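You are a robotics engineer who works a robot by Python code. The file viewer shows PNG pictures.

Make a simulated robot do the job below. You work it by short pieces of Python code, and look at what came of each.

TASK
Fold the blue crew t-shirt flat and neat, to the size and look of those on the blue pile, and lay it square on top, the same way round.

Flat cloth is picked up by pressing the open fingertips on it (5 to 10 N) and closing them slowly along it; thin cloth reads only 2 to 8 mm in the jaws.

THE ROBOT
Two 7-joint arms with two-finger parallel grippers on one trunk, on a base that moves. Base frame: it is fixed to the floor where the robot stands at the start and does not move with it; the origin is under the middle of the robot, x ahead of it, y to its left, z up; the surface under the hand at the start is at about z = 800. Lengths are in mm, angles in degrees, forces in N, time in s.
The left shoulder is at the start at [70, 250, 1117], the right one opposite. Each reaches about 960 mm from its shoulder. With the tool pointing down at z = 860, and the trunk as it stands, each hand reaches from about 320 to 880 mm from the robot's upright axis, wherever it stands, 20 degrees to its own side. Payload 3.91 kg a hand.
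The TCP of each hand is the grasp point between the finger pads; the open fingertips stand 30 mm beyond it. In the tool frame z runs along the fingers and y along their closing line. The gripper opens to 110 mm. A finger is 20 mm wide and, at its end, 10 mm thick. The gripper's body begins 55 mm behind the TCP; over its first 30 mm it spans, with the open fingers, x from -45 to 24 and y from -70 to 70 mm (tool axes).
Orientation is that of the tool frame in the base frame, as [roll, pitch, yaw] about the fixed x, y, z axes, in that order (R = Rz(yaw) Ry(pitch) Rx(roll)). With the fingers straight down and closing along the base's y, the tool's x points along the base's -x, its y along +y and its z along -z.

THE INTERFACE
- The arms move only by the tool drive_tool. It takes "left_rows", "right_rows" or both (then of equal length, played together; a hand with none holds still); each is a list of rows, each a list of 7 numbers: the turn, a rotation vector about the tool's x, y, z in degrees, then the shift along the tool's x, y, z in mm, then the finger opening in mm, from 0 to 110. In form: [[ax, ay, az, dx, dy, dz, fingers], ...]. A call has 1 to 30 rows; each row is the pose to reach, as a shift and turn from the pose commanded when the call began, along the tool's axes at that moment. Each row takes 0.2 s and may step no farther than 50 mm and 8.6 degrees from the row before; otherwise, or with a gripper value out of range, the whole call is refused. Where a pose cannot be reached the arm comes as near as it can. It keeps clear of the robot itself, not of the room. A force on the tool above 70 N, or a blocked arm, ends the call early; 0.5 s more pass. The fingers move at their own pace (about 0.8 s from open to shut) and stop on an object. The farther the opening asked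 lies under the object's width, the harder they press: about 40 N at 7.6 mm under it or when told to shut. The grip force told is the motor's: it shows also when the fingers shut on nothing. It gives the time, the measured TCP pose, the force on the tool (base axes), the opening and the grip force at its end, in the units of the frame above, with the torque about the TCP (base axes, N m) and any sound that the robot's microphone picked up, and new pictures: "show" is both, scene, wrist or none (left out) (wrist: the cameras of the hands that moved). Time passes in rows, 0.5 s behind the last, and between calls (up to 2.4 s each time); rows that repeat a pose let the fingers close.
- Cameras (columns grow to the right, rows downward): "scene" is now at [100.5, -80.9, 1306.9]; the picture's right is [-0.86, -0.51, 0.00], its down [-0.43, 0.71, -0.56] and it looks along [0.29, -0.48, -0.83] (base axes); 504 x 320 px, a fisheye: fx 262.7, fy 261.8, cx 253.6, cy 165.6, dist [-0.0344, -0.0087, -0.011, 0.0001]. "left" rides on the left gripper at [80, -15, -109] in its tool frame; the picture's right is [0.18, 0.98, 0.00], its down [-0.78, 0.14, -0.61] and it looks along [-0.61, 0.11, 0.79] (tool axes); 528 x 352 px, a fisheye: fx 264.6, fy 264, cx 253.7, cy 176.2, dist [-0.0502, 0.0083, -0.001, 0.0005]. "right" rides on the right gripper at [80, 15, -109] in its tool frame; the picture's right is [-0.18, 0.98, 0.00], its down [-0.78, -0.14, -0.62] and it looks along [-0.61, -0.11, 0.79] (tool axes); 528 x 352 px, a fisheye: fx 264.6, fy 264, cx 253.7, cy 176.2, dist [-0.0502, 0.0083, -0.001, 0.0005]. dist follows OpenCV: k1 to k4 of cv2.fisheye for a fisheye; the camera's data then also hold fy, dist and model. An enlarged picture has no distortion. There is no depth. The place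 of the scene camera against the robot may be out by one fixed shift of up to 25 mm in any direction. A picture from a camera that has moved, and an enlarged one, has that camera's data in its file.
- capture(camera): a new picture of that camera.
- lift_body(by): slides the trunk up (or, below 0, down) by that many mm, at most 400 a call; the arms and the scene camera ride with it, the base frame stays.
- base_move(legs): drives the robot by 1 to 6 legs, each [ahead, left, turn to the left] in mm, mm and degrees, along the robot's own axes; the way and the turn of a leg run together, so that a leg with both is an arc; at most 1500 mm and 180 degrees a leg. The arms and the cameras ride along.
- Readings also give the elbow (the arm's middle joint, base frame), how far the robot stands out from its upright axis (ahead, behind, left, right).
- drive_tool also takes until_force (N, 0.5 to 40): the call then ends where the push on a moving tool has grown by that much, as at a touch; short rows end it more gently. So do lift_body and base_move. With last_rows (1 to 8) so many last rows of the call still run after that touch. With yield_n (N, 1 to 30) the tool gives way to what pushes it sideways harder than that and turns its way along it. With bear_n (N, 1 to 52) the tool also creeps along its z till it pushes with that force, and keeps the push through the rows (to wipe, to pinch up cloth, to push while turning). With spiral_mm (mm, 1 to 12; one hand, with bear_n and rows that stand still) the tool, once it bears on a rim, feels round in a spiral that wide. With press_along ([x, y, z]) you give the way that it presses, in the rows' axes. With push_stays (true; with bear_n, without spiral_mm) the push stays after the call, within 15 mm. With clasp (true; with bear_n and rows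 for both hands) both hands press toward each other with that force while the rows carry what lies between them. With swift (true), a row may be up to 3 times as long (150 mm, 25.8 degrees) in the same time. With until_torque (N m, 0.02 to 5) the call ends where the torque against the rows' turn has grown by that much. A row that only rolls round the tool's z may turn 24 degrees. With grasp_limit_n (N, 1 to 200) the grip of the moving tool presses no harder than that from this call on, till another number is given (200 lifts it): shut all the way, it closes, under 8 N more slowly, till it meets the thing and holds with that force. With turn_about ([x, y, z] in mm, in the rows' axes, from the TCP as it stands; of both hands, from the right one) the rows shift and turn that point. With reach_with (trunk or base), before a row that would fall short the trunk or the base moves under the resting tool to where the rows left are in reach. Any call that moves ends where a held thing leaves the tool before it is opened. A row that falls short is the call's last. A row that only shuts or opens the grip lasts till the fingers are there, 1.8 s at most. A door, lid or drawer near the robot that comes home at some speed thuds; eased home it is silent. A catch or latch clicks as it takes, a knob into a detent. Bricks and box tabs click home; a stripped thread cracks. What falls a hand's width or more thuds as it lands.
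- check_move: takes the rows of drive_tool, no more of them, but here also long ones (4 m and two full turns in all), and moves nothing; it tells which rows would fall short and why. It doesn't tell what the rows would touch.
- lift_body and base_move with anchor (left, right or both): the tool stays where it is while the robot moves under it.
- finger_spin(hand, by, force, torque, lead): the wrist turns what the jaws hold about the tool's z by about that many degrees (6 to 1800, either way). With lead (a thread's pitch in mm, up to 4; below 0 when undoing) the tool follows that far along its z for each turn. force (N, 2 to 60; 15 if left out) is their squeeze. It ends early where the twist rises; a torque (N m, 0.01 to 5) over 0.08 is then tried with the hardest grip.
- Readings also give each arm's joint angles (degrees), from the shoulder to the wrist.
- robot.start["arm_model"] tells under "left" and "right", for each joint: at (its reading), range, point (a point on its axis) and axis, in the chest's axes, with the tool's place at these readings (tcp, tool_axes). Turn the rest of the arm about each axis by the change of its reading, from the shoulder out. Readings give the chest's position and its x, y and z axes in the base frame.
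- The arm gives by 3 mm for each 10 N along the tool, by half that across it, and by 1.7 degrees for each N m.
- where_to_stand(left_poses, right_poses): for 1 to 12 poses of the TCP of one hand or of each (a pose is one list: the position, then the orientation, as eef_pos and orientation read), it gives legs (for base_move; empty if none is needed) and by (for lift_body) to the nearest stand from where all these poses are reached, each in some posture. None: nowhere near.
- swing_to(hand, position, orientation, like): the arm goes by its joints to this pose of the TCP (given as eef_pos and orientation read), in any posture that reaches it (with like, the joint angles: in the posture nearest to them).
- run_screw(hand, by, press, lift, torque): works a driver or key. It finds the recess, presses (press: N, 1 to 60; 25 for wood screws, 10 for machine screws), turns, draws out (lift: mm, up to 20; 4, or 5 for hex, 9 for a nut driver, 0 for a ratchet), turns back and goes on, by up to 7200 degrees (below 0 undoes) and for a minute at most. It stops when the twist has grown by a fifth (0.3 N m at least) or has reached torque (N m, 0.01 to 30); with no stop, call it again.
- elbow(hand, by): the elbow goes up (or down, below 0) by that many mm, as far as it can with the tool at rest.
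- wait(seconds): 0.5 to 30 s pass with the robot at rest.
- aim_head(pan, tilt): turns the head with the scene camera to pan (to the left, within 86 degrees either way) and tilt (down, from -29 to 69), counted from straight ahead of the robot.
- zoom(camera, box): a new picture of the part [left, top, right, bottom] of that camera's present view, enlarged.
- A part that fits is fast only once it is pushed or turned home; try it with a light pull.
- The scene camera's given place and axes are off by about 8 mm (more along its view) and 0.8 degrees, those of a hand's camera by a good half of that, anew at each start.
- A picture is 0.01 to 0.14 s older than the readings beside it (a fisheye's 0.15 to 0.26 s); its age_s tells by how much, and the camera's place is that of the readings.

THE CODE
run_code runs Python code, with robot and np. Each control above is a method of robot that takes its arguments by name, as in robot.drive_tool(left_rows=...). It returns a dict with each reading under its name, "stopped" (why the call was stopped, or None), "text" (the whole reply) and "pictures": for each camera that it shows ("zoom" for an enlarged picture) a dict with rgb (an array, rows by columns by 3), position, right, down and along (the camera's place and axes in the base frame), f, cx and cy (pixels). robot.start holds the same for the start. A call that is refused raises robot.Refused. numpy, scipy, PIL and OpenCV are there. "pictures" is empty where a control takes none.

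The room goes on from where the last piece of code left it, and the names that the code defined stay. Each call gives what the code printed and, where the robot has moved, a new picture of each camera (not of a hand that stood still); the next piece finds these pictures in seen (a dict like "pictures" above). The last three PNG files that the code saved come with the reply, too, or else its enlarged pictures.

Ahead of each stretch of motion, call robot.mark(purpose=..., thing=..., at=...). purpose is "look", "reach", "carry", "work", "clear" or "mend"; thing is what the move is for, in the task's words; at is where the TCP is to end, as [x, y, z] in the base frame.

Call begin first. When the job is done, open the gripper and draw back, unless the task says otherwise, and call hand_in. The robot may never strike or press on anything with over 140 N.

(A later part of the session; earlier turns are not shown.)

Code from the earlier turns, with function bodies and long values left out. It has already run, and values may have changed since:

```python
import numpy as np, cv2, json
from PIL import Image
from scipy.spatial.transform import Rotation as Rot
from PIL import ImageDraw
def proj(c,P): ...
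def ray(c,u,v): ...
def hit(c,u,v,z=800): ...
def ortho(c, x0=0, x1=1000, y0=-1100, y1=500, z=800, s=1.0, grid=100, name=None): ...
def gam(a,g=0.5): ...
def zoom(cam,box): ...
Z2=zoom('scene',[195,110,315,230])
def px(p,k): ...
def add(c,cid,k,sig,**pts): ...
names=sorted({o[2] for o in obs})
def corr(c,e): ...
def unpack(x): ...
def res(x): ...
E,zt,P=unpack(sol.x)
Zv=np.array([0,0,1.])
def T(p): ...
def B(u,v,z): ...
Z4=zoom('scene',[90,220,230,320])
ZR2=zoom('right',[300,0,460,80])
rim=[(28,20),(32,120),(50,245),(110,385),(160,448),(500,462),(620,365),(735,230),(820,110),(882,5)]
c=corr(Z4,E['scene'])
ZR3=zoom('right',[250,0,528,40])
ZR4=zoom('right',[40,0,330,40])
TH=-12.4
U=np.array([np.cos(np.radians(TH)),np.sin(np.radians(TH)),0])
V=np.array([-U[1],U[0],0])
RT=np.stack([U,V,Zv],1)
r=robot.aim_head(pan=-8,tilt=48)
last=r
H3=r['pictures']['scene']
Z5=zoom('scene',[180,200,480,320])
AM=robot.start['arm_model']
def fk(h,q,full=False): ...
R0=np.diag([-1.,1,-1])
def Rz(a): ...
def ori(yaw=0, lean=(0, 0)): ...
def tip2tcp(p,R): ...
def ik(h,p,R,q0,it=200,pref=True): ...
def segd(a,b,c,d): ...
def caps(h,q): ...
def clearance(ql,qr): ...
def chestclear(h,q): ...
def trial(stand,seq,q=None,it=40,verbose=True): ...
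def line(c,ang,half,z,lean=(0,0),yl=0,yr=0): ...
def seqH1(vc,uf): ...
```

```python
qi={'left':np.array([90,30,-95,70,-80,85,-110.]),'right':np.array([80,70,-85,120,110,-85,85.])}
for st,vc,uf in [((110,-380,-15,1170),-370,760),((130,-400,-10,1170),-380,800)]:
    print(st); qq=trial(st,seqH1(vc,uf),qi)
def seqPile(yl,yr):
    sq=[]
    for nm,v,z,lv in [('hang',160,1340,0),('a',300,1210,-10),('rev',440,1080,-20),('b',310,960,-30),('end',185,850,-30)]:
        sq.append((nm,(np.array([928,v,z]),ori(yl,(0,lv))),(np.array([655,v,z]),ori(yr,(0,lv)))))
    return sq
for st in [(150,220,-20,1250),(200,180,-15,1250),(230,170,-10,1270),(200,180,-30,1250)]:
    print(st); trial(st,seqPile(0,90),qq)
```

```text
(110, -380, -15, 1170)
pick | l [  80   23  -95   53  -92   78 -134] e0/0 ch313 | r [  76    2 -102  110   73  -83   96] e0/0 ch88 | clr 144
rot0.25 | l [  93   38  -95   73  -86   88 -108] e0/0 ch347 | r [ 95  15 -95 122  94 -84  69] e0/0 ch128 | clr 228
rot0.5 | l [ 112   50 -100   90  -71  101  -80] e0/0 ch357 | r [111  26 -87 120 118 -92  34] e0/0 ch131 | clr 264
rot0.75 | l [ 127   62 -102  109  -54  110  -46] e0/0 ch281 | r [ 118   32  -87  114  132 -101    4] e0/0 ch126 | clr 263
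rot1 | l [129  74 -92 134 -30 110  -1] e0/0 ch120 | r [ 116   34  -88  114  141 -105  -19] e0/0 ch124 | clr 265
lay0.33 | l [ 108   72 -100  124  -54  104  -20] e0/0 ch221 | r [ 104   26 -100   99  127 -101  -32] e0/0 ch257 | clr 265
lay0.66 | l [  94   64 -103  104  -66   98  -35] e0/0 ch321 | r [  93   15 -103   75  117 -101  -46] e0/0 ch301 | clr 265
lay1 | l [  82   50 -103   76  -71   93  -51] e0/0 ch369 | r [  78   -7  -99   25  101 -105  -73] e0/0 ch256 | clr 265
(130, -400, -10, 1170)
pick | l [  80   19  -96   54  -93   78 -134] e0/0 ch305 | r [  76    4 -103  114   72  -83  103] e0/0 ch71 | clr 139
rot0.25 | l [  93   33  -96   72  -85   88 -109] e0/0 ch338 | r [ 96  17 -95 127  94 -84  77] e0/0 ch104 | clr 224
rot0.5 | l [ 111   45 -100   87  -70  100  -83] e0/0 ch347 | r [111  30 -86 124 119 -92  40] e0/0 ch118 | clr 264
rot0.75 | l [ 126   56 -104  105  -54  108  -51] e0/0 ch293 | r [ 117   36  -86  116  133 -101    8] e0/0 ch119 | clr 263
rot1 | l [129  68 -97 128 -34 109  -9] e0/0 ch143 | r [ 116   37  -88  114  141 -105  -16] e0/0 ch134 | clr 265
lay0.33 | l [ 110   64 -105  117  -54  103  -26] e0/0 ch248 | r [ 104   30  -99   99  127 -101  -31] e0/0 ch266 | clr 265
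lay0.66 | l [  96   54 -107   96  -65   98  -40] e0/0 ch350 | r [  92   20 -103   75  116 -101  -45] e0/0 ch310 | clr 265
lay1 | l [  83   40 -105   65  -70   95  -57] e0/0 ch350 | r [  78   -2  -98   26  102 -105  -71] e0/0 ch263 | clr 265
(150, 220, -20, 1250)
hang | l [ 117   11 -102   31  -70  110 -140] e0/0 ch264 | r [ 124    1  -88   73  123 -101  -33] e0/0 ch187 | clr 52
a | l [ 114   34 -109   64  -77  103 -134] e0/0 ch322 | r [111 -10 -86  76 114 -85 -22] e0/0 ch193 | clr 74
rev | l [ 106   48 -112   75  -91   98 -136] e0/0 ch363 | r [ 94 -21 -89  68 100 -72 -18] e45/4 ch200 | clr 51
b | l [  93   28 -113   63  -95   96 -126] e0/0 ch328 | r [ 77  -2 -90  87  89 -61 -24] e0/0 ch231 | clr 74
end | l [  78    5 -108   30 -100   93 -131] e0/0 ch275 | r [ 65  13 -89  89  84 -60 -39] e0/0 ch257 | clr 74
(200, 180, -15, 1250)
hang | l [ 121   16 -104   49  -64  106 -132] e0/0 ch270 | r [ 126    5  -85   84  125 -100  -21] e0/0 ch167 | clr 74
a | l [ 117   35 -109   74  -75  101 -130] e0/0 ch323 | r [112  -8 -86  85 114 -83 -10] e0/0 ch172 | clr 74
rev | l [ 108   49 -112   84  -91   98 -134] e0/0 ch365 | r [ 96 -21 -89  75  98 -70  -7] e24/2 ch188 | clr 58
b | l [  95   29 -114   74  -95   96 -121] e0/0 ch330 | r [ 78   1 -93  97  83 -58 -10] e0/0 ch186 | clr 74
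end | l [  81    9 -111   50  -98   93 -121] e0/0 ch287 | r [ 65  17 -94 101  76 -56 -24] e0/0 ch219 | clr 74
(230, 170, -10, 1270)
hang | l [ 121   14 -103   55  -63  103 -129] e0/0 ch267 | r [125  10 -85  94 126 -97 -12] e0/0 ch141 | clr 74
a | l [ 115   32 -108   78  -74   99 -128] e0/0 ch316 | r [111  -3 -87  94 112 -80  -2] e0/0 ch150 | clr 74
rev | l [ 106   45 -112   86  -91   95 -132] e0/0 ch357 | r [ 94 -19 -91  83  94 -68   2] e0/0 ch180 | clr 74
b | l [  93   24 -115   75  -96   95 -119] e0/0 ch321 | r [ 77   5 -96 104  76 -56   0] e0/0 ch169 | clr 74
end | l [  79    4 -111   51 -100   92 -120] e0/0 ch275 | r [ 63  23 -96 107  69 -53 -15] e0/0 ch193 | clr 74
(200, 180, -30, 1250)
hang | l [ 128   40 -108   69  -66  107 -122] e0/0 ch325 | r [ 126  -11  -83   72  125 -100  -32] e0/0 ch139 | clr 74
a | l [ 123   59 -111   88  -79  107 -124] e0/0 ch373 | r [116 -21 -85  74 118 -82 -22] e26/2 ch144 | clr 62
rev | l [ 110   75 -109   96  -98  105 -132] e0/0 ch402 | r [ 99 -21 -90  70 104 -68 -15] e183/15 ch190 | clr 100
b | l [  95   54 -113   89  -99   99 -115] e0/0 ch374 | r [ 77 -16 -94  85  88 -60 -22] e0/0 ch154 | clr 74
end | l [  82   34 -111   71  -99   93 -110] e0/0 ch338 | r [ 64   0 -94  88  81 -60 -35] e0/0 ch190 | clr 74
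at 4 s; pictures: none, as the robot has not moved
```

```python
qq=trial((140,-385,-10,1230),seqH1(-380,770),qi)
def goto_leg(ur,vr,hd,rd):
    x,y,h=rd['robot x, y, heading']; tgt=B(ur,vr,0); d=Rz(-h)@(tgt-np.array([x,y,0])); th=np.radians(hd+TH-h)
    if abs(th)>1e-4:
        Vm=np.array([[np.sin(th),-(1-np.cos(th))],[1-np.cos(th),np.sin(th)]])/th; d2=np.linalg.solve(Vm,d[:2])
    else: d2=d[:2]
    return [float(d2[0]),float(d2[1]),float(np.degrees(th))]
def show(r):
    print('t',r['t'],'stopped',r['stopped'])
    for h in ('left','right'):
        R=Rot.from_euler('xyz',r[h+'_orientation'],degrees=True).as_matrix(); p=np.array(r[h+'_eef_pos'])
        print(h,'tip',T(p+30*R[:,2]),'z',np.round(RT.T@R[:,2]*100),'x',np.round(RT.T@R[:,0]*100),'F',T(r[h+'_force']),'open',r[h+'_opening'],r[h+'_grasp_force'],'q',np.round(r[h+'_joint angles']).astype(int),'elb',T(r[h+'_elbow']))
    x,y,hd=r['robot x, y, heading']; print('base',T([x,y,0])[:2],round(hd-TH,1),'chest z',r['chest position'][2])
    extra=[l for l in r['text'].split('\n') if not any(l.startswith(k) for k in ('t:','left_','right_','trunk travel','robot x','stands out','chest','head pan'))]
    if extra: print(extra)
leg=goto_leg(140,-385,-10,last); print(leg)
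robot.mark(purpose="reach",thing="blue crew t-shirt",at=B(897,-367,832).tolist())
r=robot.lift_body(by=110); show(r)
r=robot.base_move(legs=[leg]); show(r); last=r
def cs(c): return corr(c,E['scene'])
def orthoT(c,u0=250,u1=1100,v0=-900,v1=600,z=800,s=0.9,grid=100,name=None,g=0.75):
    d=dict(c)
    for k in ('position','right','down','along'): d[k]=RT.T@np.asarray(c[k])
    d['rgb']=gam(c['rgb'],g)
    return ortho(d,u0,u1,v0,v1,z,s,grid,name)
orthoT(r['pictures']['scene'],name='o1.png');
```

```text
pick | l [  75   16  -95   50  -95   74 -134] e0/0 ch292 | r [  65    7 -103  113   61  -85  100] e0/0 ch64 | clr 161
rot0.25 | l [  87   33  -95   74  -89   84 -106] e0/0 ch337 | r [ 87  19 -98 129  83 -84  78] e0/0 ch95 | clr 252
rot0.5 | l [104  47 -98  94 -75  96 -78] e0/0 ch348 | r [105  32 -89 130 112 -89  43] e0/0 ch130 | clr 264
rot0.75 | l [ 118   59 -100  114  -58  103  -45] e0/0 ch263 | r [112  40 -87 126 128 -97  11] e0/0 ch104 | clr 263
rot1 | l [121  70 -94 139 -39 101  -5] e0/0 ch101 | r [ 111   43  -89  125  136 -100  -13] e0/0 ch113 | clr 265
lay0.33 | l [ 100   65 -102  124  -60   96  -21] e0/0 ch206 | r [  98   35 -100  108  121  -97  -28] e0/0 ch251 | clr 265
lay0.66 | l [  87   56 -104  102  -70   92  -35] e0/0 ch307 | r [  87   25 -102   84  111  -96  -42] e0/0 ch319 | clr 265
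lay1 | l [  76   41 -102   70  -74   90  -53] e0/0 ch348 | r [ 74   6 -99  41 101 -98 -65] e0/0 ch270 | clr 265
[135.21253906548625, -387.2302468797366, -22.2]
t 6.3 stopped None
left tip [ 500.6   16.6 1196.4] z [   0.    0. -100.] x [-98. -21.  -0.] F [ 0.1  0.  -0.1] open 109.9 0.1 q [111   7 -86  90 -69  96 -94] elb [ 373.4  364.8 1370. ]
right tip [ 426.  -395.5 1182.4] z [  -1.    0. -100.] x [-98. -22.   1.] F [0.1 0.  0.1] open 109.9 0.2 q [ 28 128 -20 126 125 -82  17] elb [  94.8 -562.  1448.8]
base [-1.7 -2.8] 12.2 chest z 1226.5
t 9.0 stopped None
left tip [ 613.9 -551.2 1197.9] z [   0.   -0. -100.] x [-99.  17.  -0.] F [-0.2 -0.   0. ] open 109.9 0.0 q [111   7 -85  91 -69  96 -94] elb [ 627.1 -183.6 1370.8]
right tip [ 390.1 -906.2 1184.9] z [  -0.    0. -100.] x [-99.  16.   1.] F [ 0.3 -0.   0.2] open 109.9 0.0 q [ 28 128 -20 126 125 -82  17] elb [  21.  -938.5 1449.9]
base [ 142.6 -383.4] -9.6 chest z 1226.7
at 9 s; pictures: scene, right, left, o1.png
```

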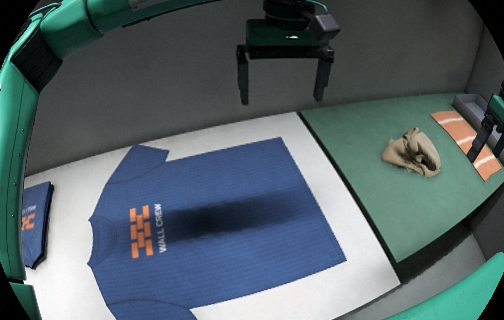

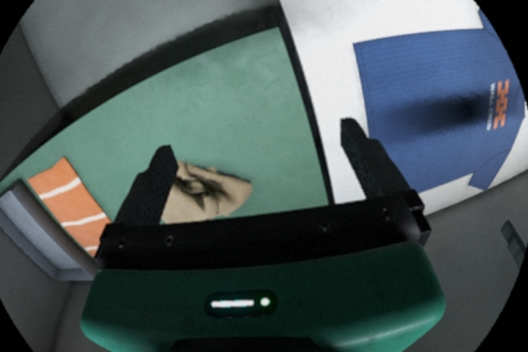

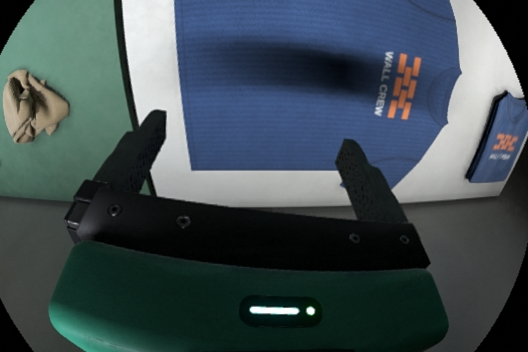

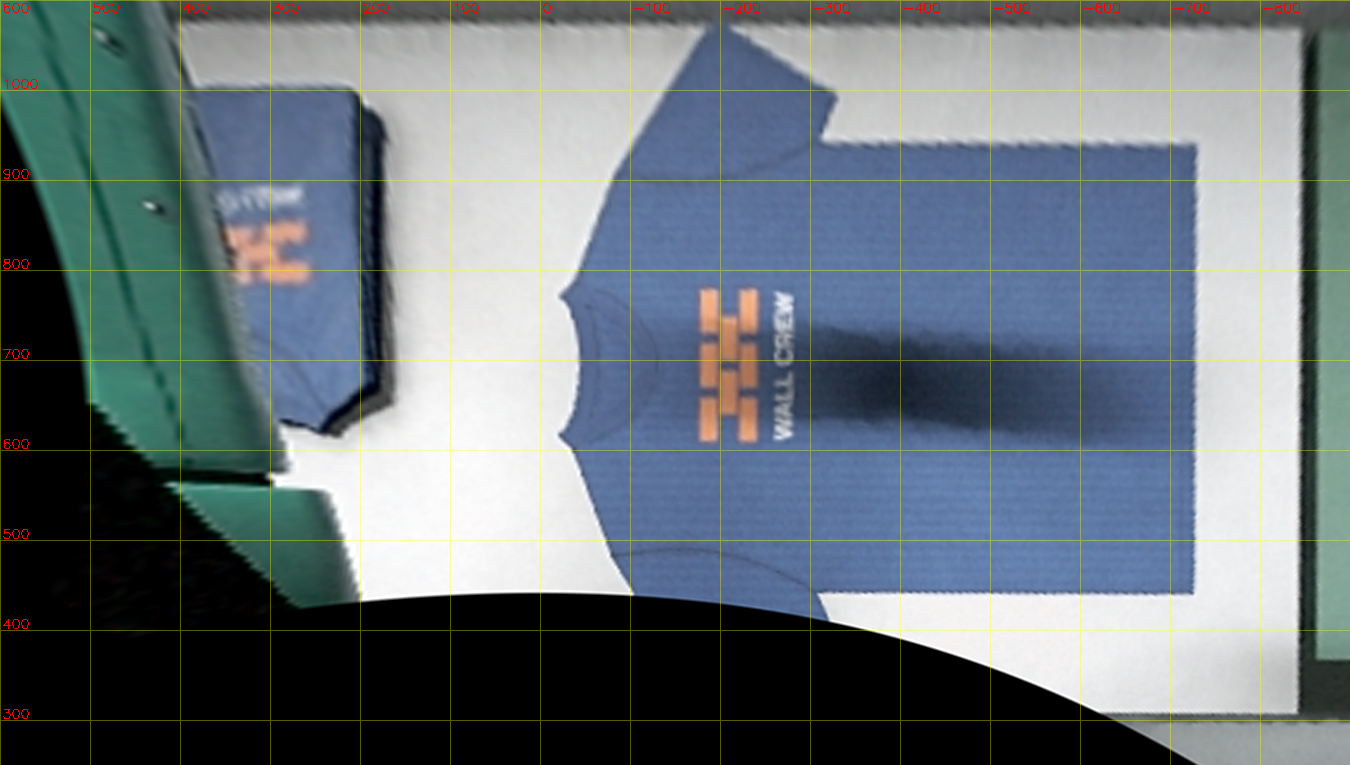

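```python
S1={k:v for k,v in seen.items()}
ZL3=zoom('left',[462,95,524,185])
Image.fromarray(gam(ZL3['rgb'],0.6)).resize((1056,1056),Image.BICUBIC).save('zl3.png')
cl=corr(S1['left'],E['left']); cr=corr(S1['right'],E['right'])
orthoT(cl,name='ol.png'); orthoT(cr,name='or.png');
```

```text
at 9 s; pictures: zl3.png, ol.png, or.png
```

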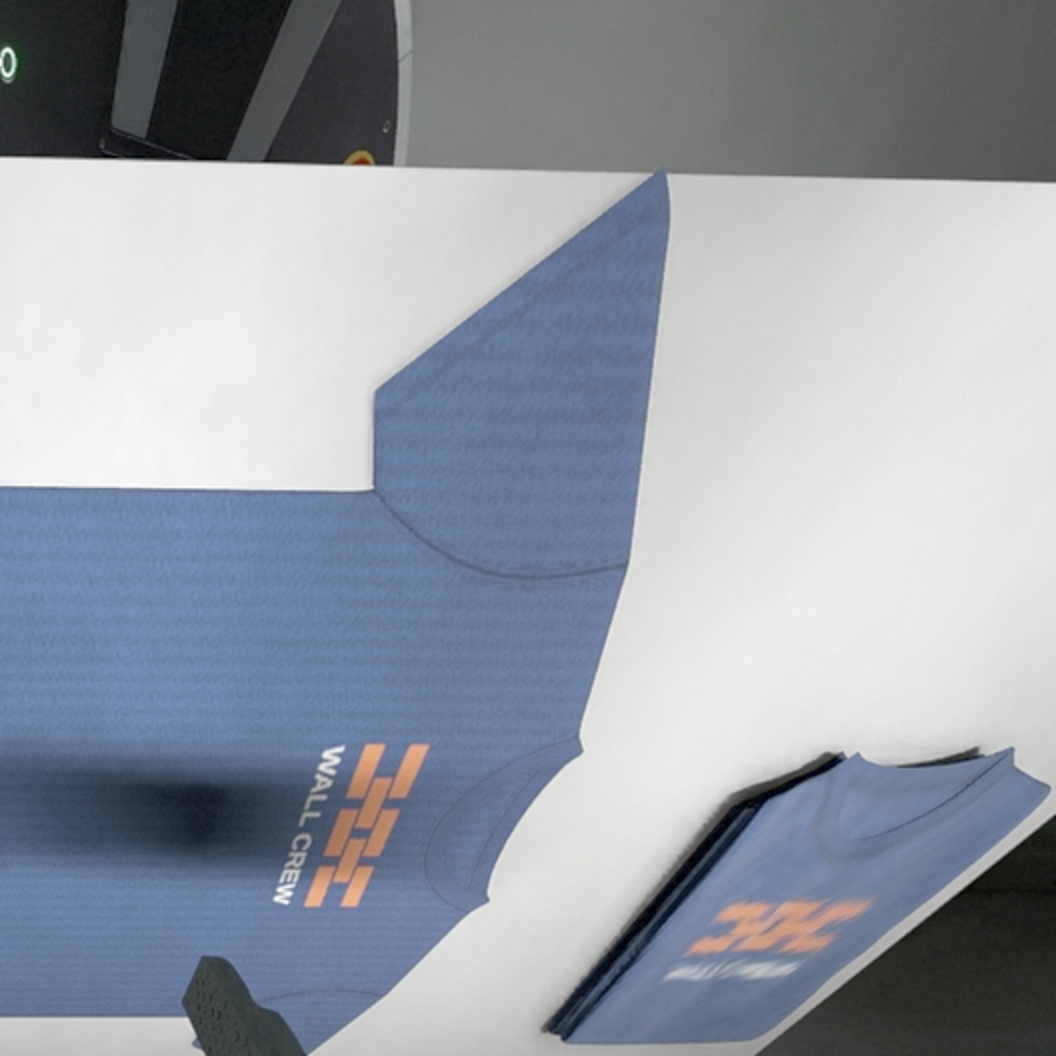

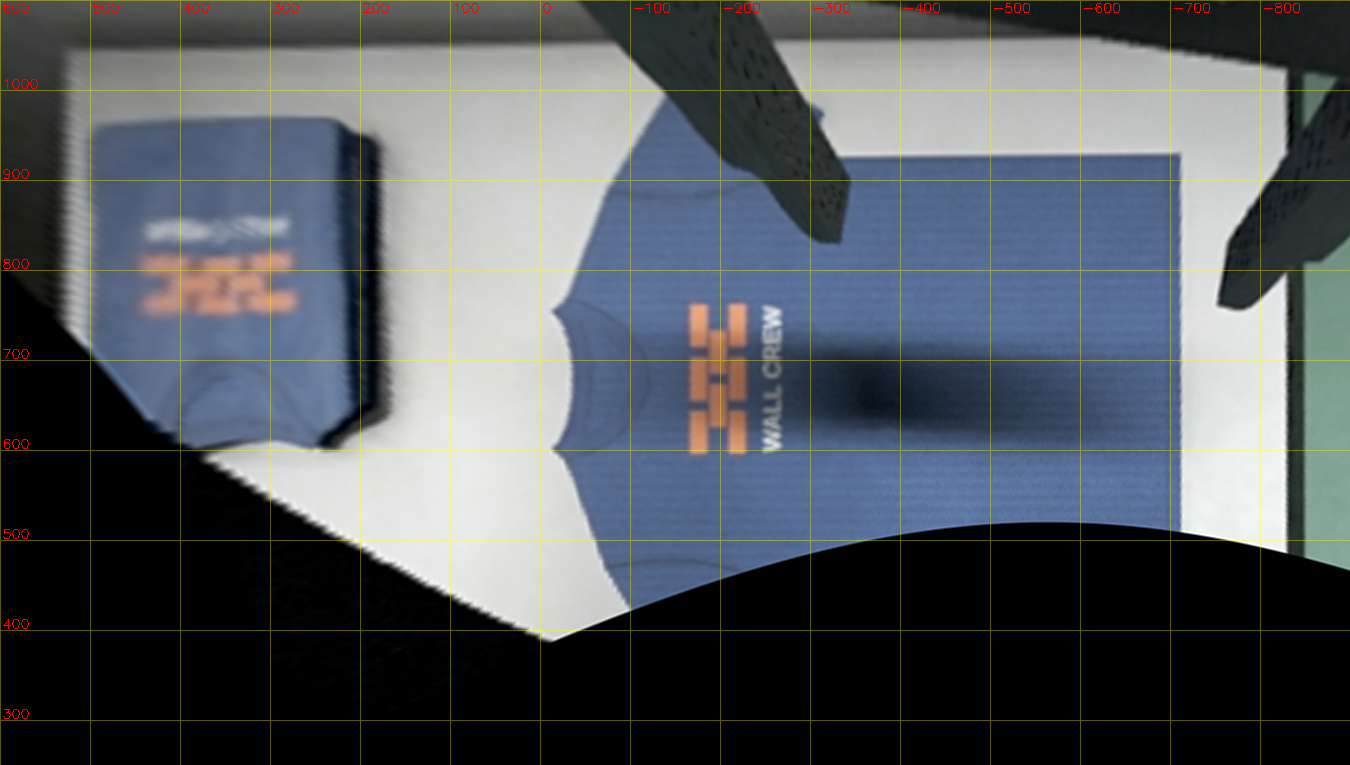

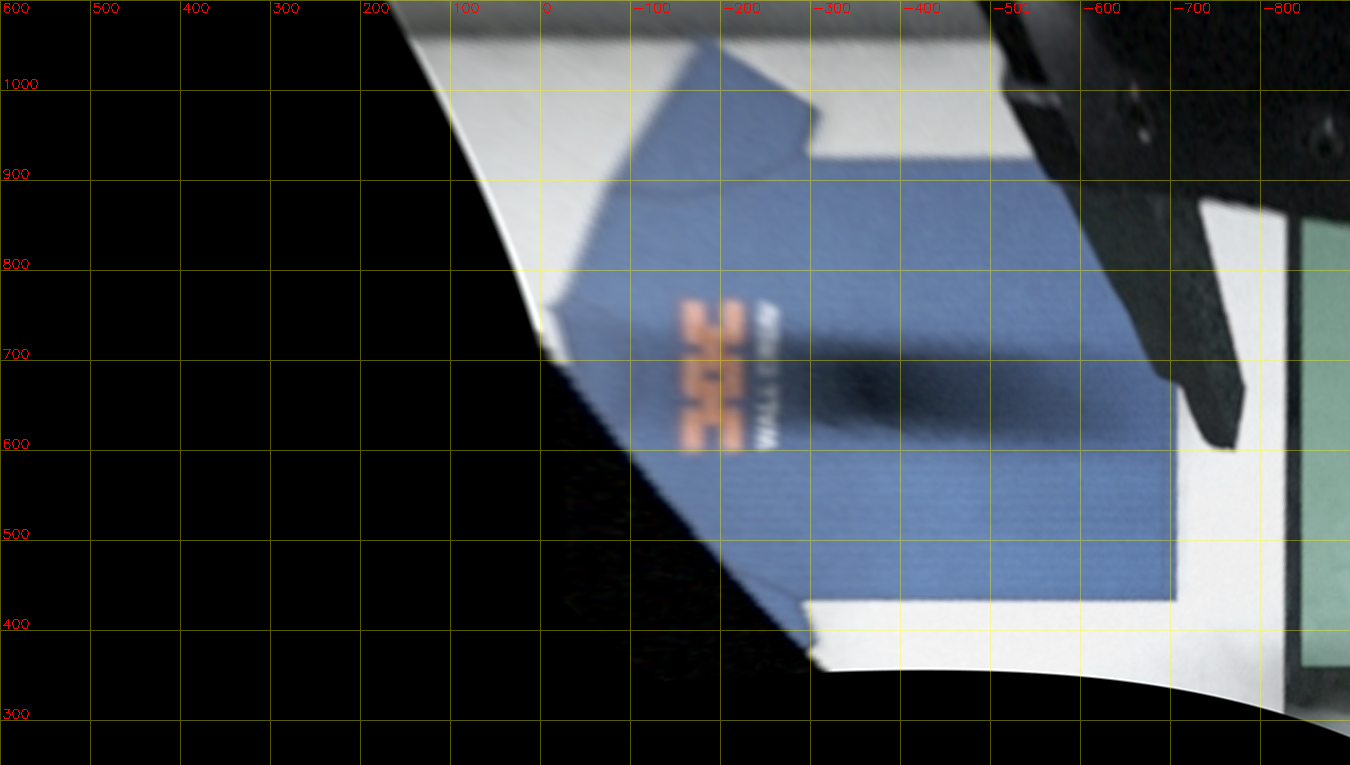

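```python
ZL4=zoom('left',[470,125,520,190])
Image.fromarray(gam(ZL4['rgb'],0.6)).resize((1056,1056),Image.BICUBIC).save('zl4.png')
orthoT(corr(ZL4,E['left']),u0=540,u1=1040,v0=100,v1=520,z=832,s=2,grid=50,name='ol.png')
orthoT(corr(Z2,E['scene']),u0=540,u1=1040,v0=100,v1=520,z=832,s=2,grid=50,name='or.png');
```

```text
at 9 s; pictures: zl4.png, ol.png, or.png
```

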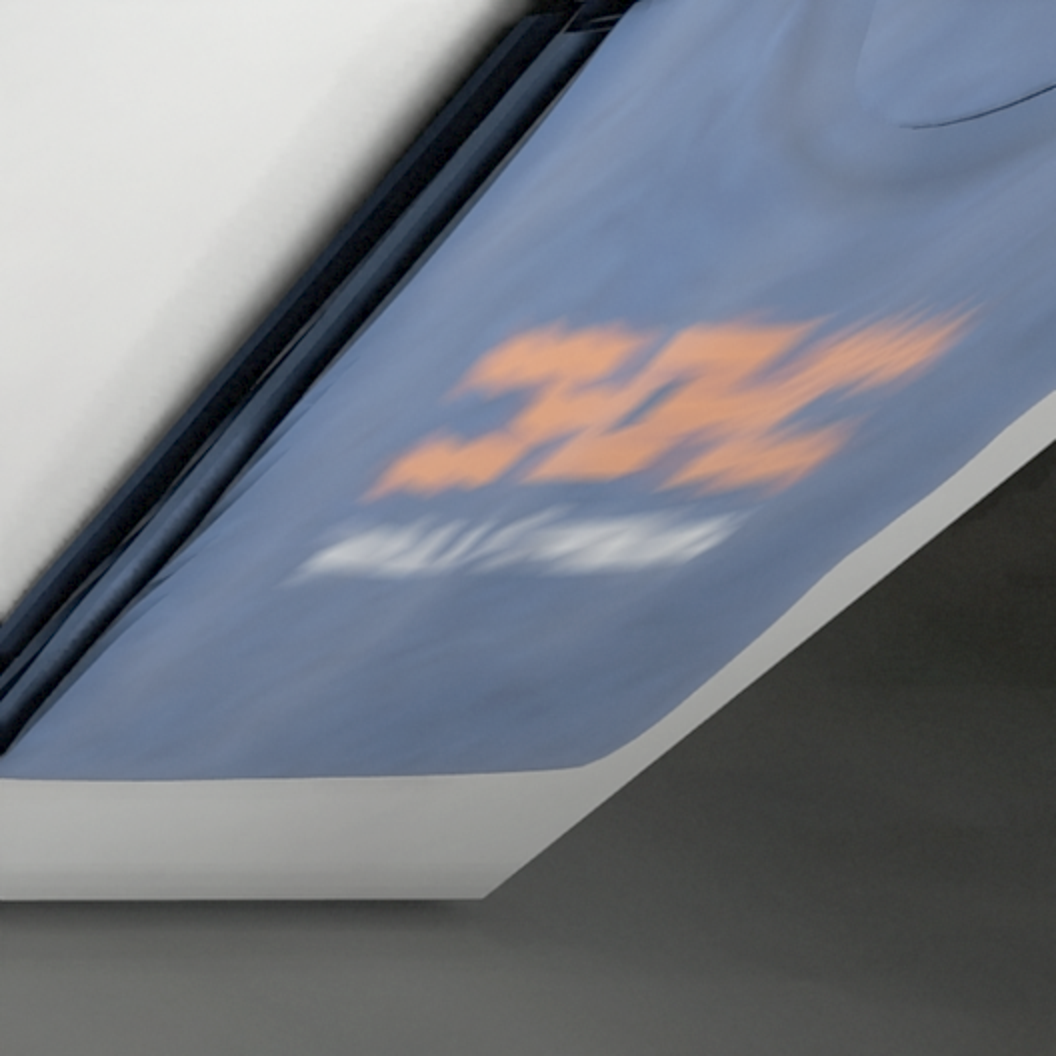

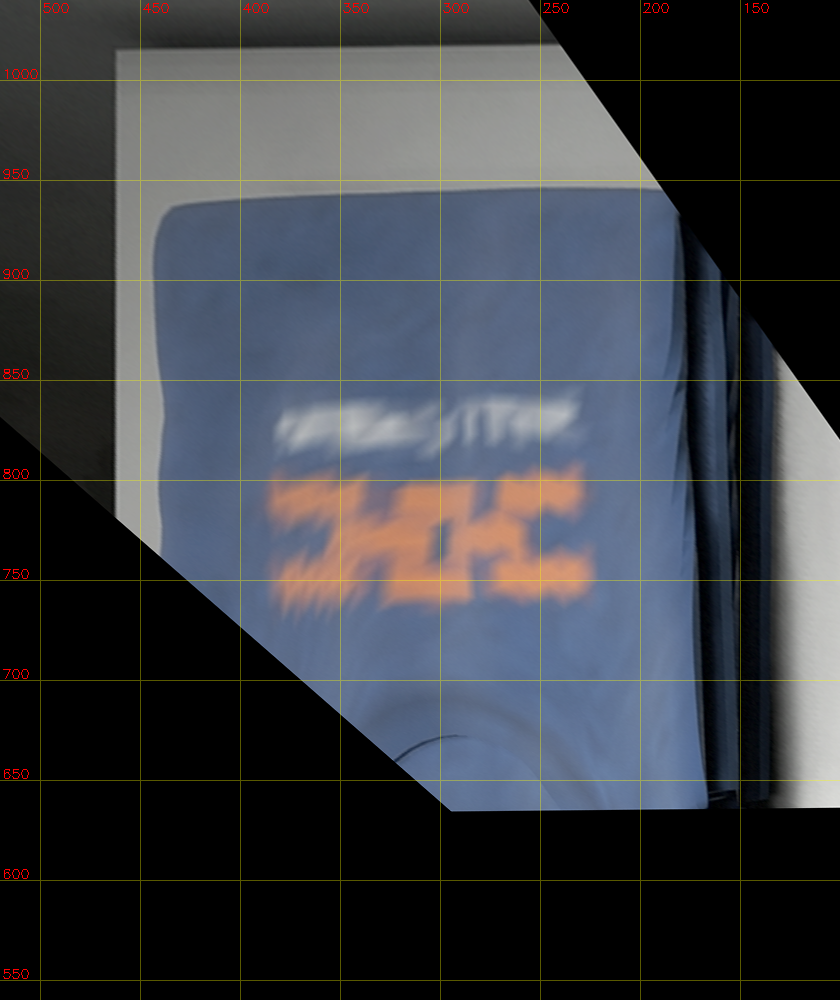

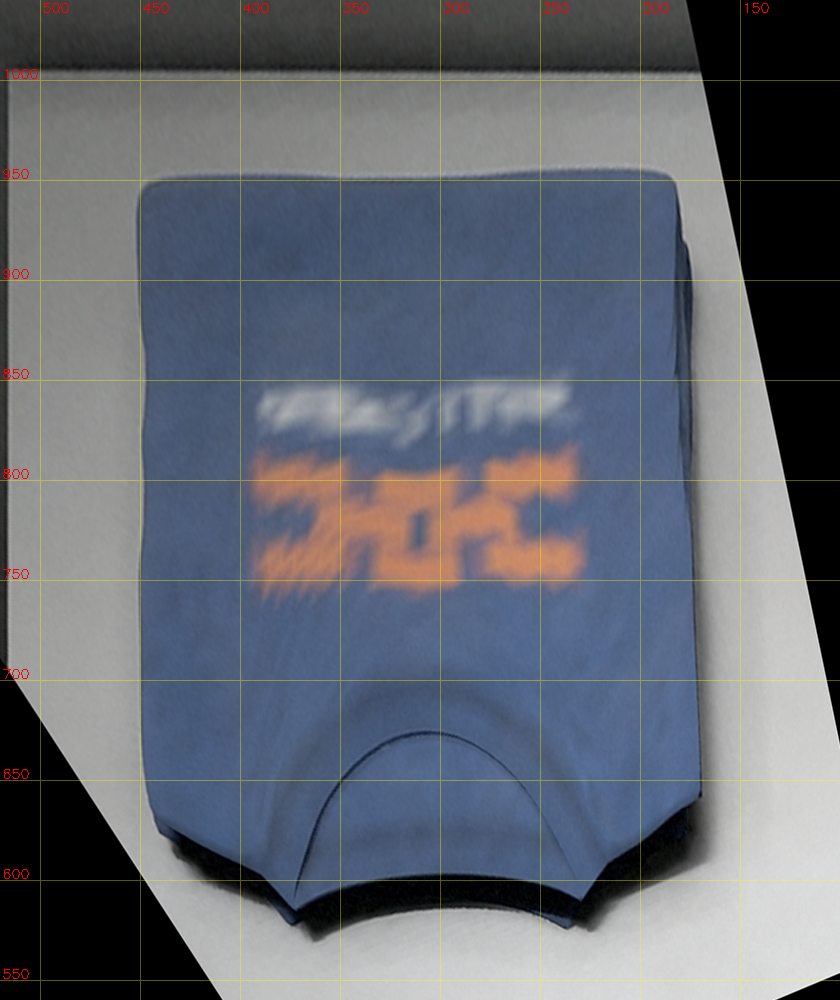

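```python
from scipy.spatial.transform import Slerp
from scipy.interpolate import CubicSpline, PchipInterpolator
def meas(h,r=None):
    r=r or last
    R=RT.T@Rot.from_euler('xyz',r[h+'_orientation'],degrees=True).as_matrix(); p=T(r[h+'_eef_pos'])
    return p+30*R[:,2],R
cmd={h:meas(h) for h in ('left','right')}
def mkrows(h,poses):
    p0,Ra=cmd[h]; t0=tip2tcp(p0,Ra); rows=[]
    for p,R,o in poses:
        rows.append([*map(float,np.degrees(Rot.from_matrix(Ra.T@R).as_rotvec())),*map(float,Ra.T@(tip2tcp(p,R)-t0)),float(o)])
    return rows
def steps(rows):
    a=np.vstack([np.zeros(7),rows]); R=Rot.from_rotvec(np.radians(a[:,:3]))
    return round(np.linalg.norm(np.diff(a[:,3:6],axis=0),axis=1).max(),1), round(np.degrees((R[:-1].inv()*R[1:]).magnitude()).max(),1)
def ease(t,k=0.6): return (1-k)*t+k*(3*t*t-2*t**3)
def path(h,wps,n,o0=None,k=0.6,start=None):
    # wps: list of (tip, R, opening[, time]); smooth through them
    p0,Ra=start or cmd[h]; o0=last[h+'_opening'] if o0 is None else o0
    Pp=np.array([p0]+[w[0] for w in wps],float); Rs=Rot.from_matrix([Ra]+[w[1] for w in wps]); O=[o0]+[w[2] for w in wps]
    if len(wps[0])>3: s=np.array([0]+[w[3] for w in wps],float)
    else: s=np.r_[0,np.cumsum(np.maximum(np.linalg.norm(np.diff(Pp,axis=0),axis=1),1e-3))]
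    s/=s[-1]; t=np.clip(ease(np.arange(1,n+1)/n,k),0,1)
    pp=PchipInterpolator(s,Pp)(t) if len(wps)>1 else Pp[0]+t[:,None]*(Pp[1]-Pp[0])
    RR=Slerp(s,Rs)(t).as_matrix(); oo=np.clip(np.interp(t,s,O),0,110)
    return list(zip(pp,RR,oo))
def check(L=None,Rr=None):
    kw={}
    if L: kw['left_rows']=mkrows('left',L)
    if Rr: kw['right_rows']=mkrows('right',Rr)
    print({k:steps(v) for k,v in kw.items()}); t=robot.check_move(**kw)['text']; print(t); return t
def drive(L=None,Rr=None,**kw):
    global last
    if L: kw['left_rows']=mkrows('left',L)
    if Rr: kw['right_rows']=mkrows('right',Rr)
    r=robot.drive_tool(**kw); last=r
    for h,ps in (('left',L),('right',Rr)):
        if ps:
            m=meas(h)
            if r['stopped'] or 'bear_n' in kw or 'until_force' in kw or np.linalg.norm(m[0]-ps[-1][0])>6: cmd[h]=m
            else: cmd[h]=(np.array(ps[-1][0]),ps[-1][1])
    show(r); return r
def basepose(p,R):
    return (RT@tip2tcp(p,R)).tolist(), Rot.from_matrix(RT@R).as_euler('xyz',degrees=True).tolist()
VH=-366
L=path('left',[((893,VH,850),ori(0),60)],14)
Rr=path('right',[((467,VH,850),ori(0),60)],18)
check(L=L); check(Rr=Rr)
```

```text
{'left_rows': (np.float64(44.6), np.float64(0.9))}
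every row is in reach
{'right_rows': (np.float64(46.1), np.float64(0.7))}
right hand would fall short: row 7, 8, 9, 10, 11, 12, 13, 14, 15, 16, 17, 18 (row 7: joint 4 at its end (1 is at the shoulder); short by 43.0 mm and 1.0 degrees; another posture of the arm reaches the last pose; with reach_with the robot looks for a place from which the rows are in reach)
at 9 s; pictures: scene
```

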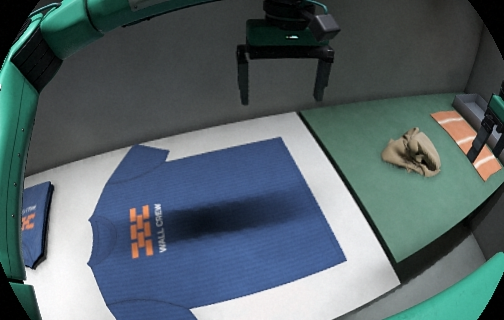

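```python
def chestT(r=None):
    r=r or last
    return T(r['chest position']),RT.T@np.array(r['chest axes']).T
pc,Rc=chestT()
tp=np.array([467,VH,875.]); q,e,ea=ik('right',Rc.T@(tip2tcp(tp,ori(0))-pc),Rc.T@ori(0),[70,12,-100,115,65,-85,100],pref=False); print(q,e,ea)
q0=np.array(last['right_joint angles'])
for t in np.linspace(0,1,9):
    p,R,pts,_=fk('right',q0+(q-q0)*t,True); print(pc+Rc@(p+30*R[:,2]),'elbow',pc+Rc@pts[3],round(chestclear('right',q0+(q-q0)*t)))
robot.mark(purpose="reach",thing="blue crew t-shirt",at=B(893,VH,832).tolist())
r=drive(L=L)
robot.mark(purpose="reach",thing="blue crew t-shirt",at=B(467,VH,832).tolist())
pos,o=basepose(tp,ori(0))
try:
    r=robot.swing_to(hand='right',position=pos,orientation=o,like=[float(a) for a in q]); last=r; cmd['right']=meas('right'); show(r)
except robot.Refused as ex: print('refused',ex)
```

```text
[ 71.8   6.7 -97.9 119.4  69.3 -90.3 104.3] 2.3480185464362513e-13 4.108874506975939e-14
[ 387.6 -904.3 1187.6] elbow [  21.4 -935.9 1450.9] 271
[ 406.  -900.7 1113.1] elbow [  42.6 -994.2 1361.1] 296
[ 436.1 -864.2 1040.1] elbow [   90.2 -1029.   1271.1] 287
[ 469.9 -798.6  978.9] elbow [  160.  -1037.8  1190.7] 256
[ 498.  -712.3  934.8] elbow [  244.7 -1020.   1127.7] 217
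[ 512.9 -616.   907.2] elbow [ 334.9 -976.7 1087.1] 186
[ 511.2 -520.8  891.9] elbow [ 420.4 -910.6 1070.7] 163
[ 494.2 -435.7  882.9] elbow [ 491.5 -826.3 1076.6] 118
[ 467. -366.  875.] elbow [ 540.  -729.3 1100.2] 57
t 12.7 stopped None
left tip [ 892.6 -367.   851.4] z [   1.    1. -100.] x [-100.    0.   -1.] F [ 0.2 -0.4  0.4] open 60.0 0.1 q [  82   19 -101   60  -90   75 -129] elb [ 647.8 -101.1 1170.8]
right tip [ 390.3 -908.9 1183.7] z [  -1.    1. -100.] x [-99.  16.   1.] F [ 0.1 -0.3 -0.1] open 109.9 0.0 q [ 28 128 -20 126 125 -82  17] elb [  21.1 -939.4 1449. ]
base [ 142.6 -383.4] -9.6 chest z 1227.6
["left joints allow a turn about the tool's z of: [40.0, -300.0]"]
refused it found no way there; nothing moved
at 13 s; pictures: scene, left
```

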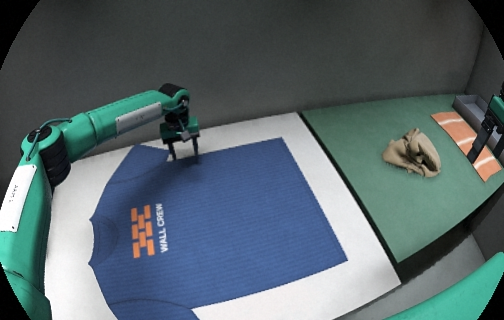

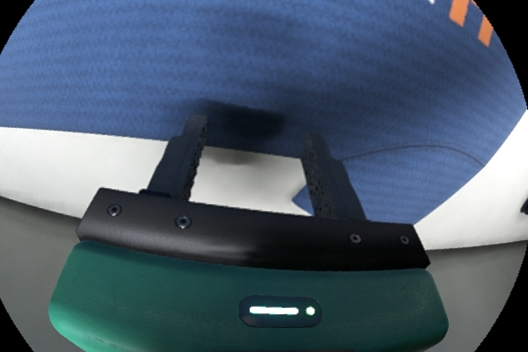

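```python
pc,Rc=chestT()
done=False
for tp in ([505,-470,900.],[520,-560,915.],[520,-650,950.]):
    tp=np.array(tp)
    q,e,ea=ik('right',Rc.T@(tip2tcp(tp,ori(0))-pc),Rc.T@ori(0),[66,35,-85,122,80,-85,75],pref=False); print(tp,q,e,ea)
    pos,o=basepose(tp,ori(0))
    try:
        r=robot.swing_to(hand='right',position=pos,orientation=o,like=[float(a) for a in q]); last=r; cmd['right']=meas('right'); show(r); done=True; break
    except robot.Refused as ex: print('refused',ex)
if done:
    Rr=path('right',[((467,VH,850),ori(0),60)],8); check(Rr=Rr)
```

```text
[ 505. -470.  900.] [ 70.   23.7 -89.8 125.4  70.5 -94.1  91.4] 8.070214144311583e-14 1.779095390031478e-14
refused it found no way there; nothing moved
[ 520. -560.  915.] [ 71.6  38.3 -87.2 128.9  73.4 -92.3  80.3] 8.038873388460929e-14 7.2890424706856e-15
t 17.5 stopped None
left tip [ 893.  -366.5  851.2] z [   0.    1. -100.] x [-100.    0.   -0.] F [ 0.2 -0.2  0. ] open 60.0 0.0 q [  82   19 -101   60  -90   75 -129] elb [ 648.7 -101.  1171.1]
right tip [ 520.1 -560.3  914.4] z [  -0.    0. -100.] x [-100.    0.    0.] F [0.3 0.1 0.1] open 109.9 0.0 q [ 72  38 -87 130  74 -93  81] elb [ 439.1 -921.1 1126. ]
base [ 142.6 -383.4] -9.6 chest z 1226.8
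{'right_rows': (np.float64(33.9), np.float64(0.0))}
every row is in reach
at 17 s; pictures: scene, right
```

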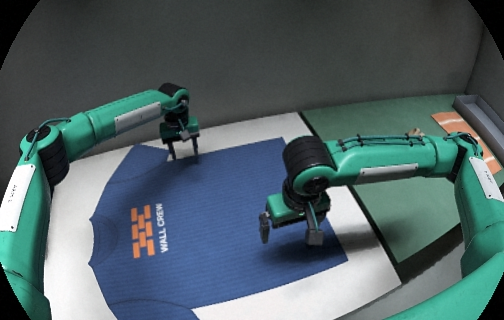

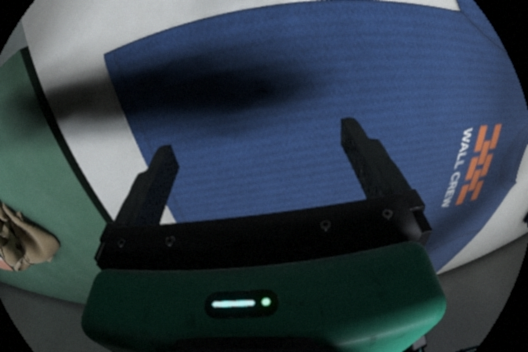

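```python
r=drive(Rr=Rr)
def cap(c): return robot.capture(camera=c)['pictures'][c]
CL=cap('left'); CR=cap('right')
a=orthoT(CL,u0=750,u1=1050,v0=-560,v1=-160,z=801,s=2,grid=50)
b=orthoT(CR,u0=330,u1=630,v0=-560,v1=-160,z=801,s=2,grid=50)
Image.fromarray(np.vstack([a,b])).save('ol.png')
# where do the fingertips show against the model?
for h,c in (('left',CL),('right',CR)):
    p,R=meas(h); im=Image.fromarray(gam(c['rgb'],0.6)).resize((1056,704),Image.BICUBIC); d=ImageDraw.Draw(im); o=last[h+'_opening']/2
    for sy in (-1,1):
        for sx in (-10,10):
            u,v=proj(c,RT@(p+R@[sx,sy*o,0]))*2+0.5; d.ellipse([u-3,v-3,u+3,v+3],outline='red')
    im.save(f'f_{h}.png')
```

```text
t 19.6 stopped None
left tip [ 893.5 -365.8  851.2] z [   0.    1. -100.] x [-100.    0.   -0.] F [-0.   0.2  0.2] open 60.0 0.1 q [  82   19 -101   60  -90   75 -129] elb [ 648.7 -100.2 1170.1]
right tip [ 466.5 -365.6  850.1] z [  -0.   -0. -100.] x [-100.   -0.    0.] F [ 0.6  0.1 -0.1] open 60.0 0.1 q [ 64   7 -95 118  63 -95 102] elb [ 518.1 -730.6 1046.9]
base [ 142.6 -383.4] -9.6 chest z 1225.5
["right joints allow a turn about the tool's z of: [80.0, -280.0]"]
at 20 s; pictures: scene, right, ol.png, f_left.png, f_right.png
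```

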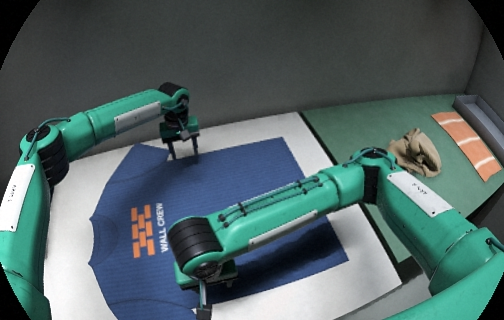

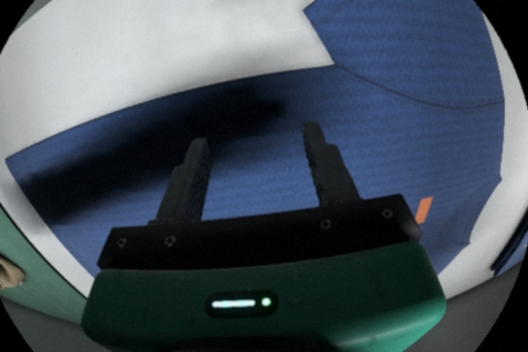

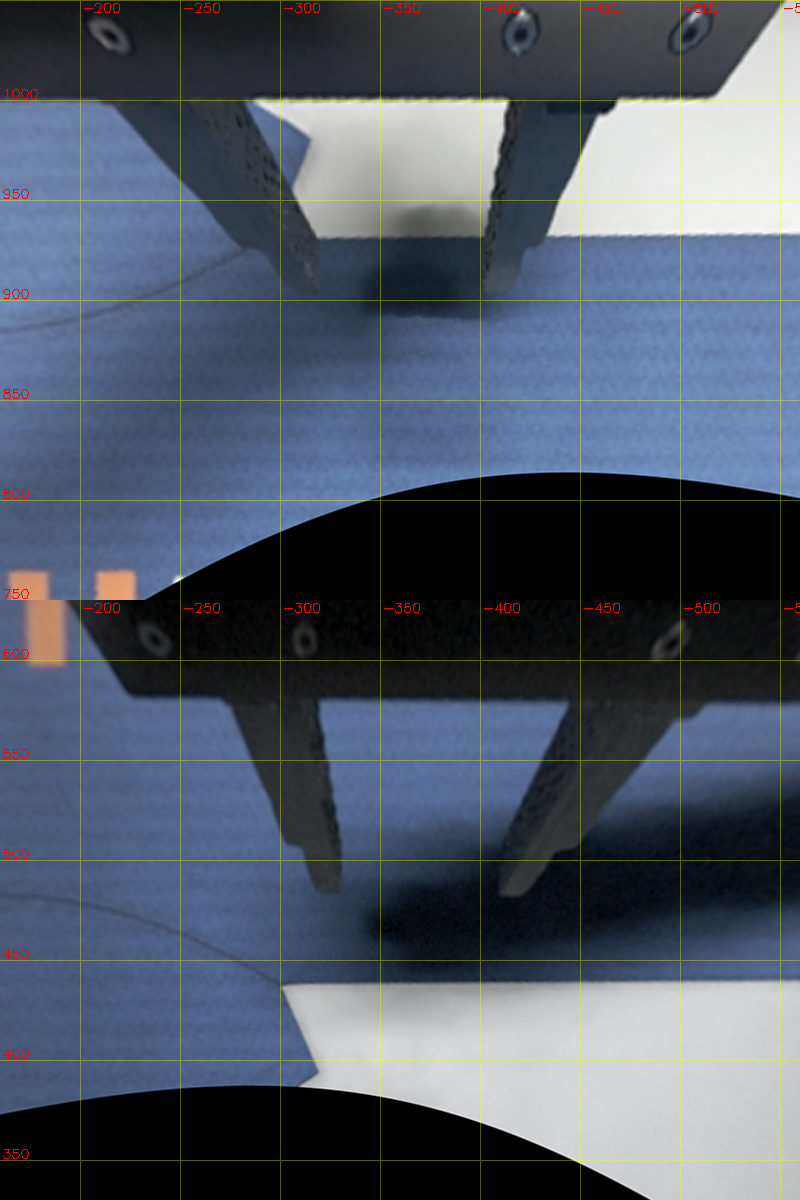

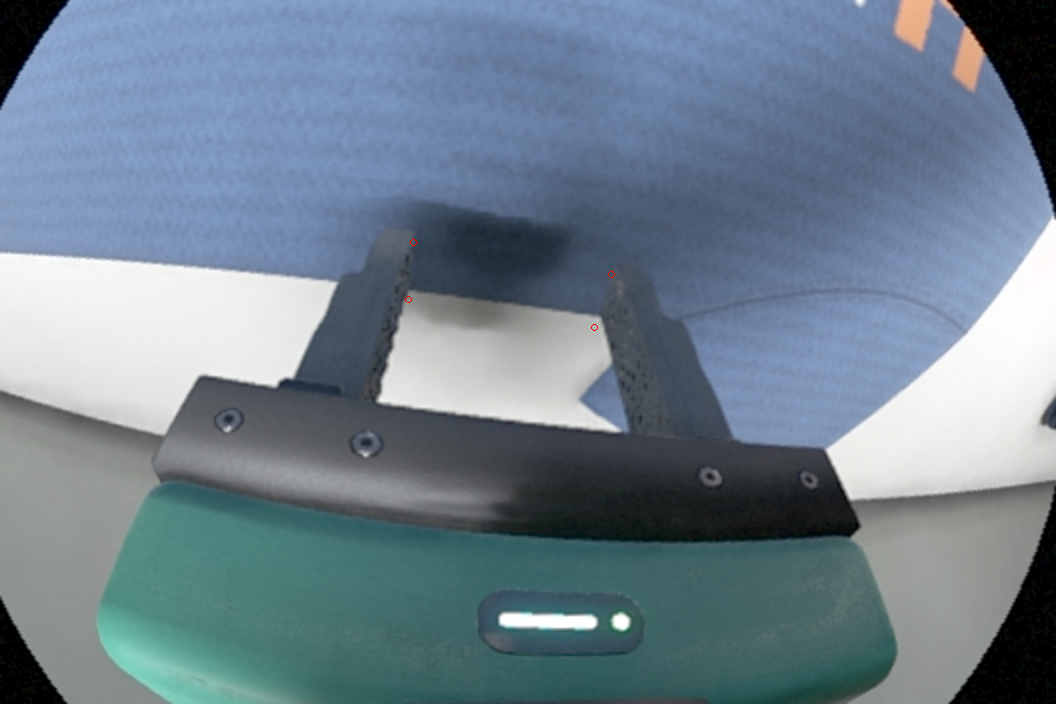

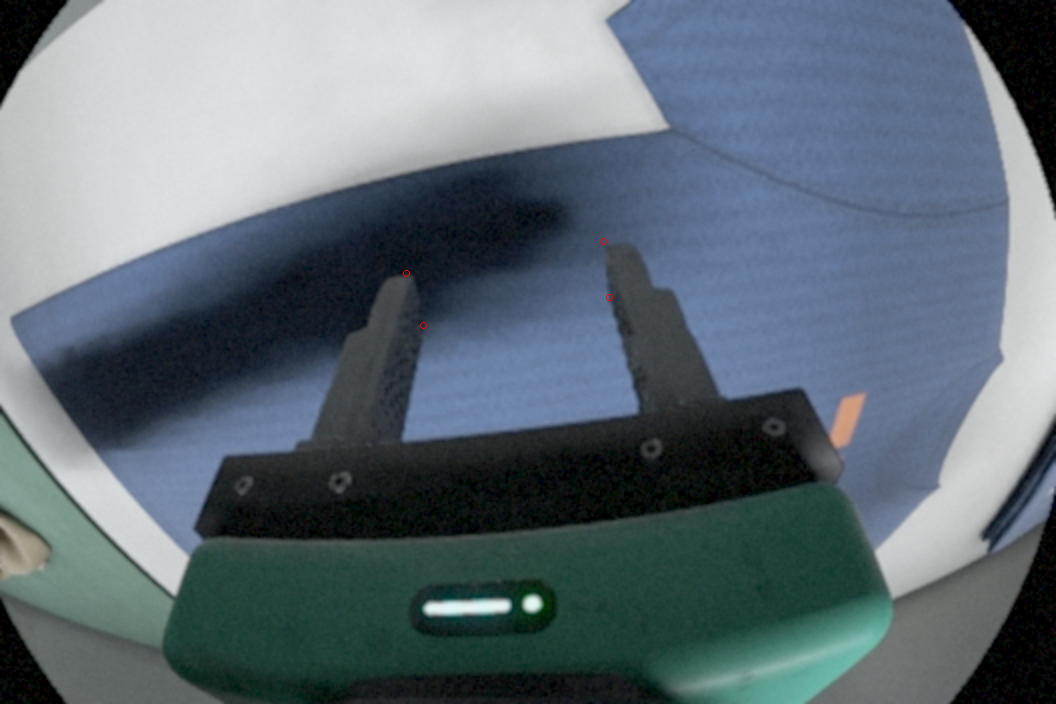

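```python
robot.mark(purpose="reach",thing="blue crew t-shirt",at=B(899,-365,832).tolist())
r=drive(L=path('left',[((899,-365,809),ori(0),60)],4),Rr=path('right',[((470,-368,809),ori(0),60)],4))
robot.mark(purpose="work",thing="blue crew t-shirt",at=B(899,-365,831).tolist())
ops=[60]*8+list(range(55,-1,-5))+[0,0]
r=drive(L=[(*cmd['left'],o) for o in ops],Rr=[(*cmd['right'],o) for o in ops],bear_n=7)
def zoomtips(h,name=None,half=70,g=0.6):
    c=cap(h); p,R=meas(h); u,v=proj(c,RT@p)
    z=zoom(h,[max(0,u-half),max(0,v-half),min(528,u+half),min(352,v+half)])
    im=gam(z['rgb'],g)
    if name: Image.fromarray(im).save(name)
    return im
Image.fromarray(np.hstack([zoomtips('left'),zoomtips('right')])).save('tips.png')
```

```text
t 21.4 stopped None
left tip [ 899.4 -365.7  810.5] z [   0.    1. -100.] x [-100.    0.   -0.] F [ 0.3  0.1 -0.1] open 60.0 0.0 q [  79   17 -101   55  -91   72 -131] elb [ 646.1 -116.1 1146.9]
right tip [ 469.6 -367.4  809.8] z [  -0.    0. -100.] x [-100.   -0.    0.] F [0.5 0.1 0.2] open 60.0 0.1 q [ 61   8 -98 115  59 -92  99] elb [ 506.6 -735.3 1028.7]
base [ 142.6 -383.4] -9.6 chest z 1225.5
["left joints allow a turn about the tool's z of: [40.0, -300.0]", "right joints allow a turn about the tool's z of: [90.0, -290.0]"]
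t 33.0 stopped None
left tip [ 898.7 -367.   805.4] z [   0.   -0. -100.] x [-100.    0.    0.] F [-1.6  0.7  7.4] open 7.5 18.8 q [  78   16 -101   54  -91   72 -132] elb [ 645.6 -118.3 1142.1]
right tip [ 469.4 -367.   800.2] z [   0.    0. -100.] x [-100.   -1.   -0.] F [1.3 0.6 6.9] open 7.8 12.3 q [ 60   8 -99 114  57 -91  98] elb [ 503.9 -736.  1024.8]
base [ 142.6 -383.4] -9.6 chest z 1225.8
["left joints allow a turn about the tool's z of: [40.0, -300.0]", "right joints allow a turn about the tool's z of: [100.0, -290.0]"]
at 33 s; pictures: scene, right, left, tips.png
```

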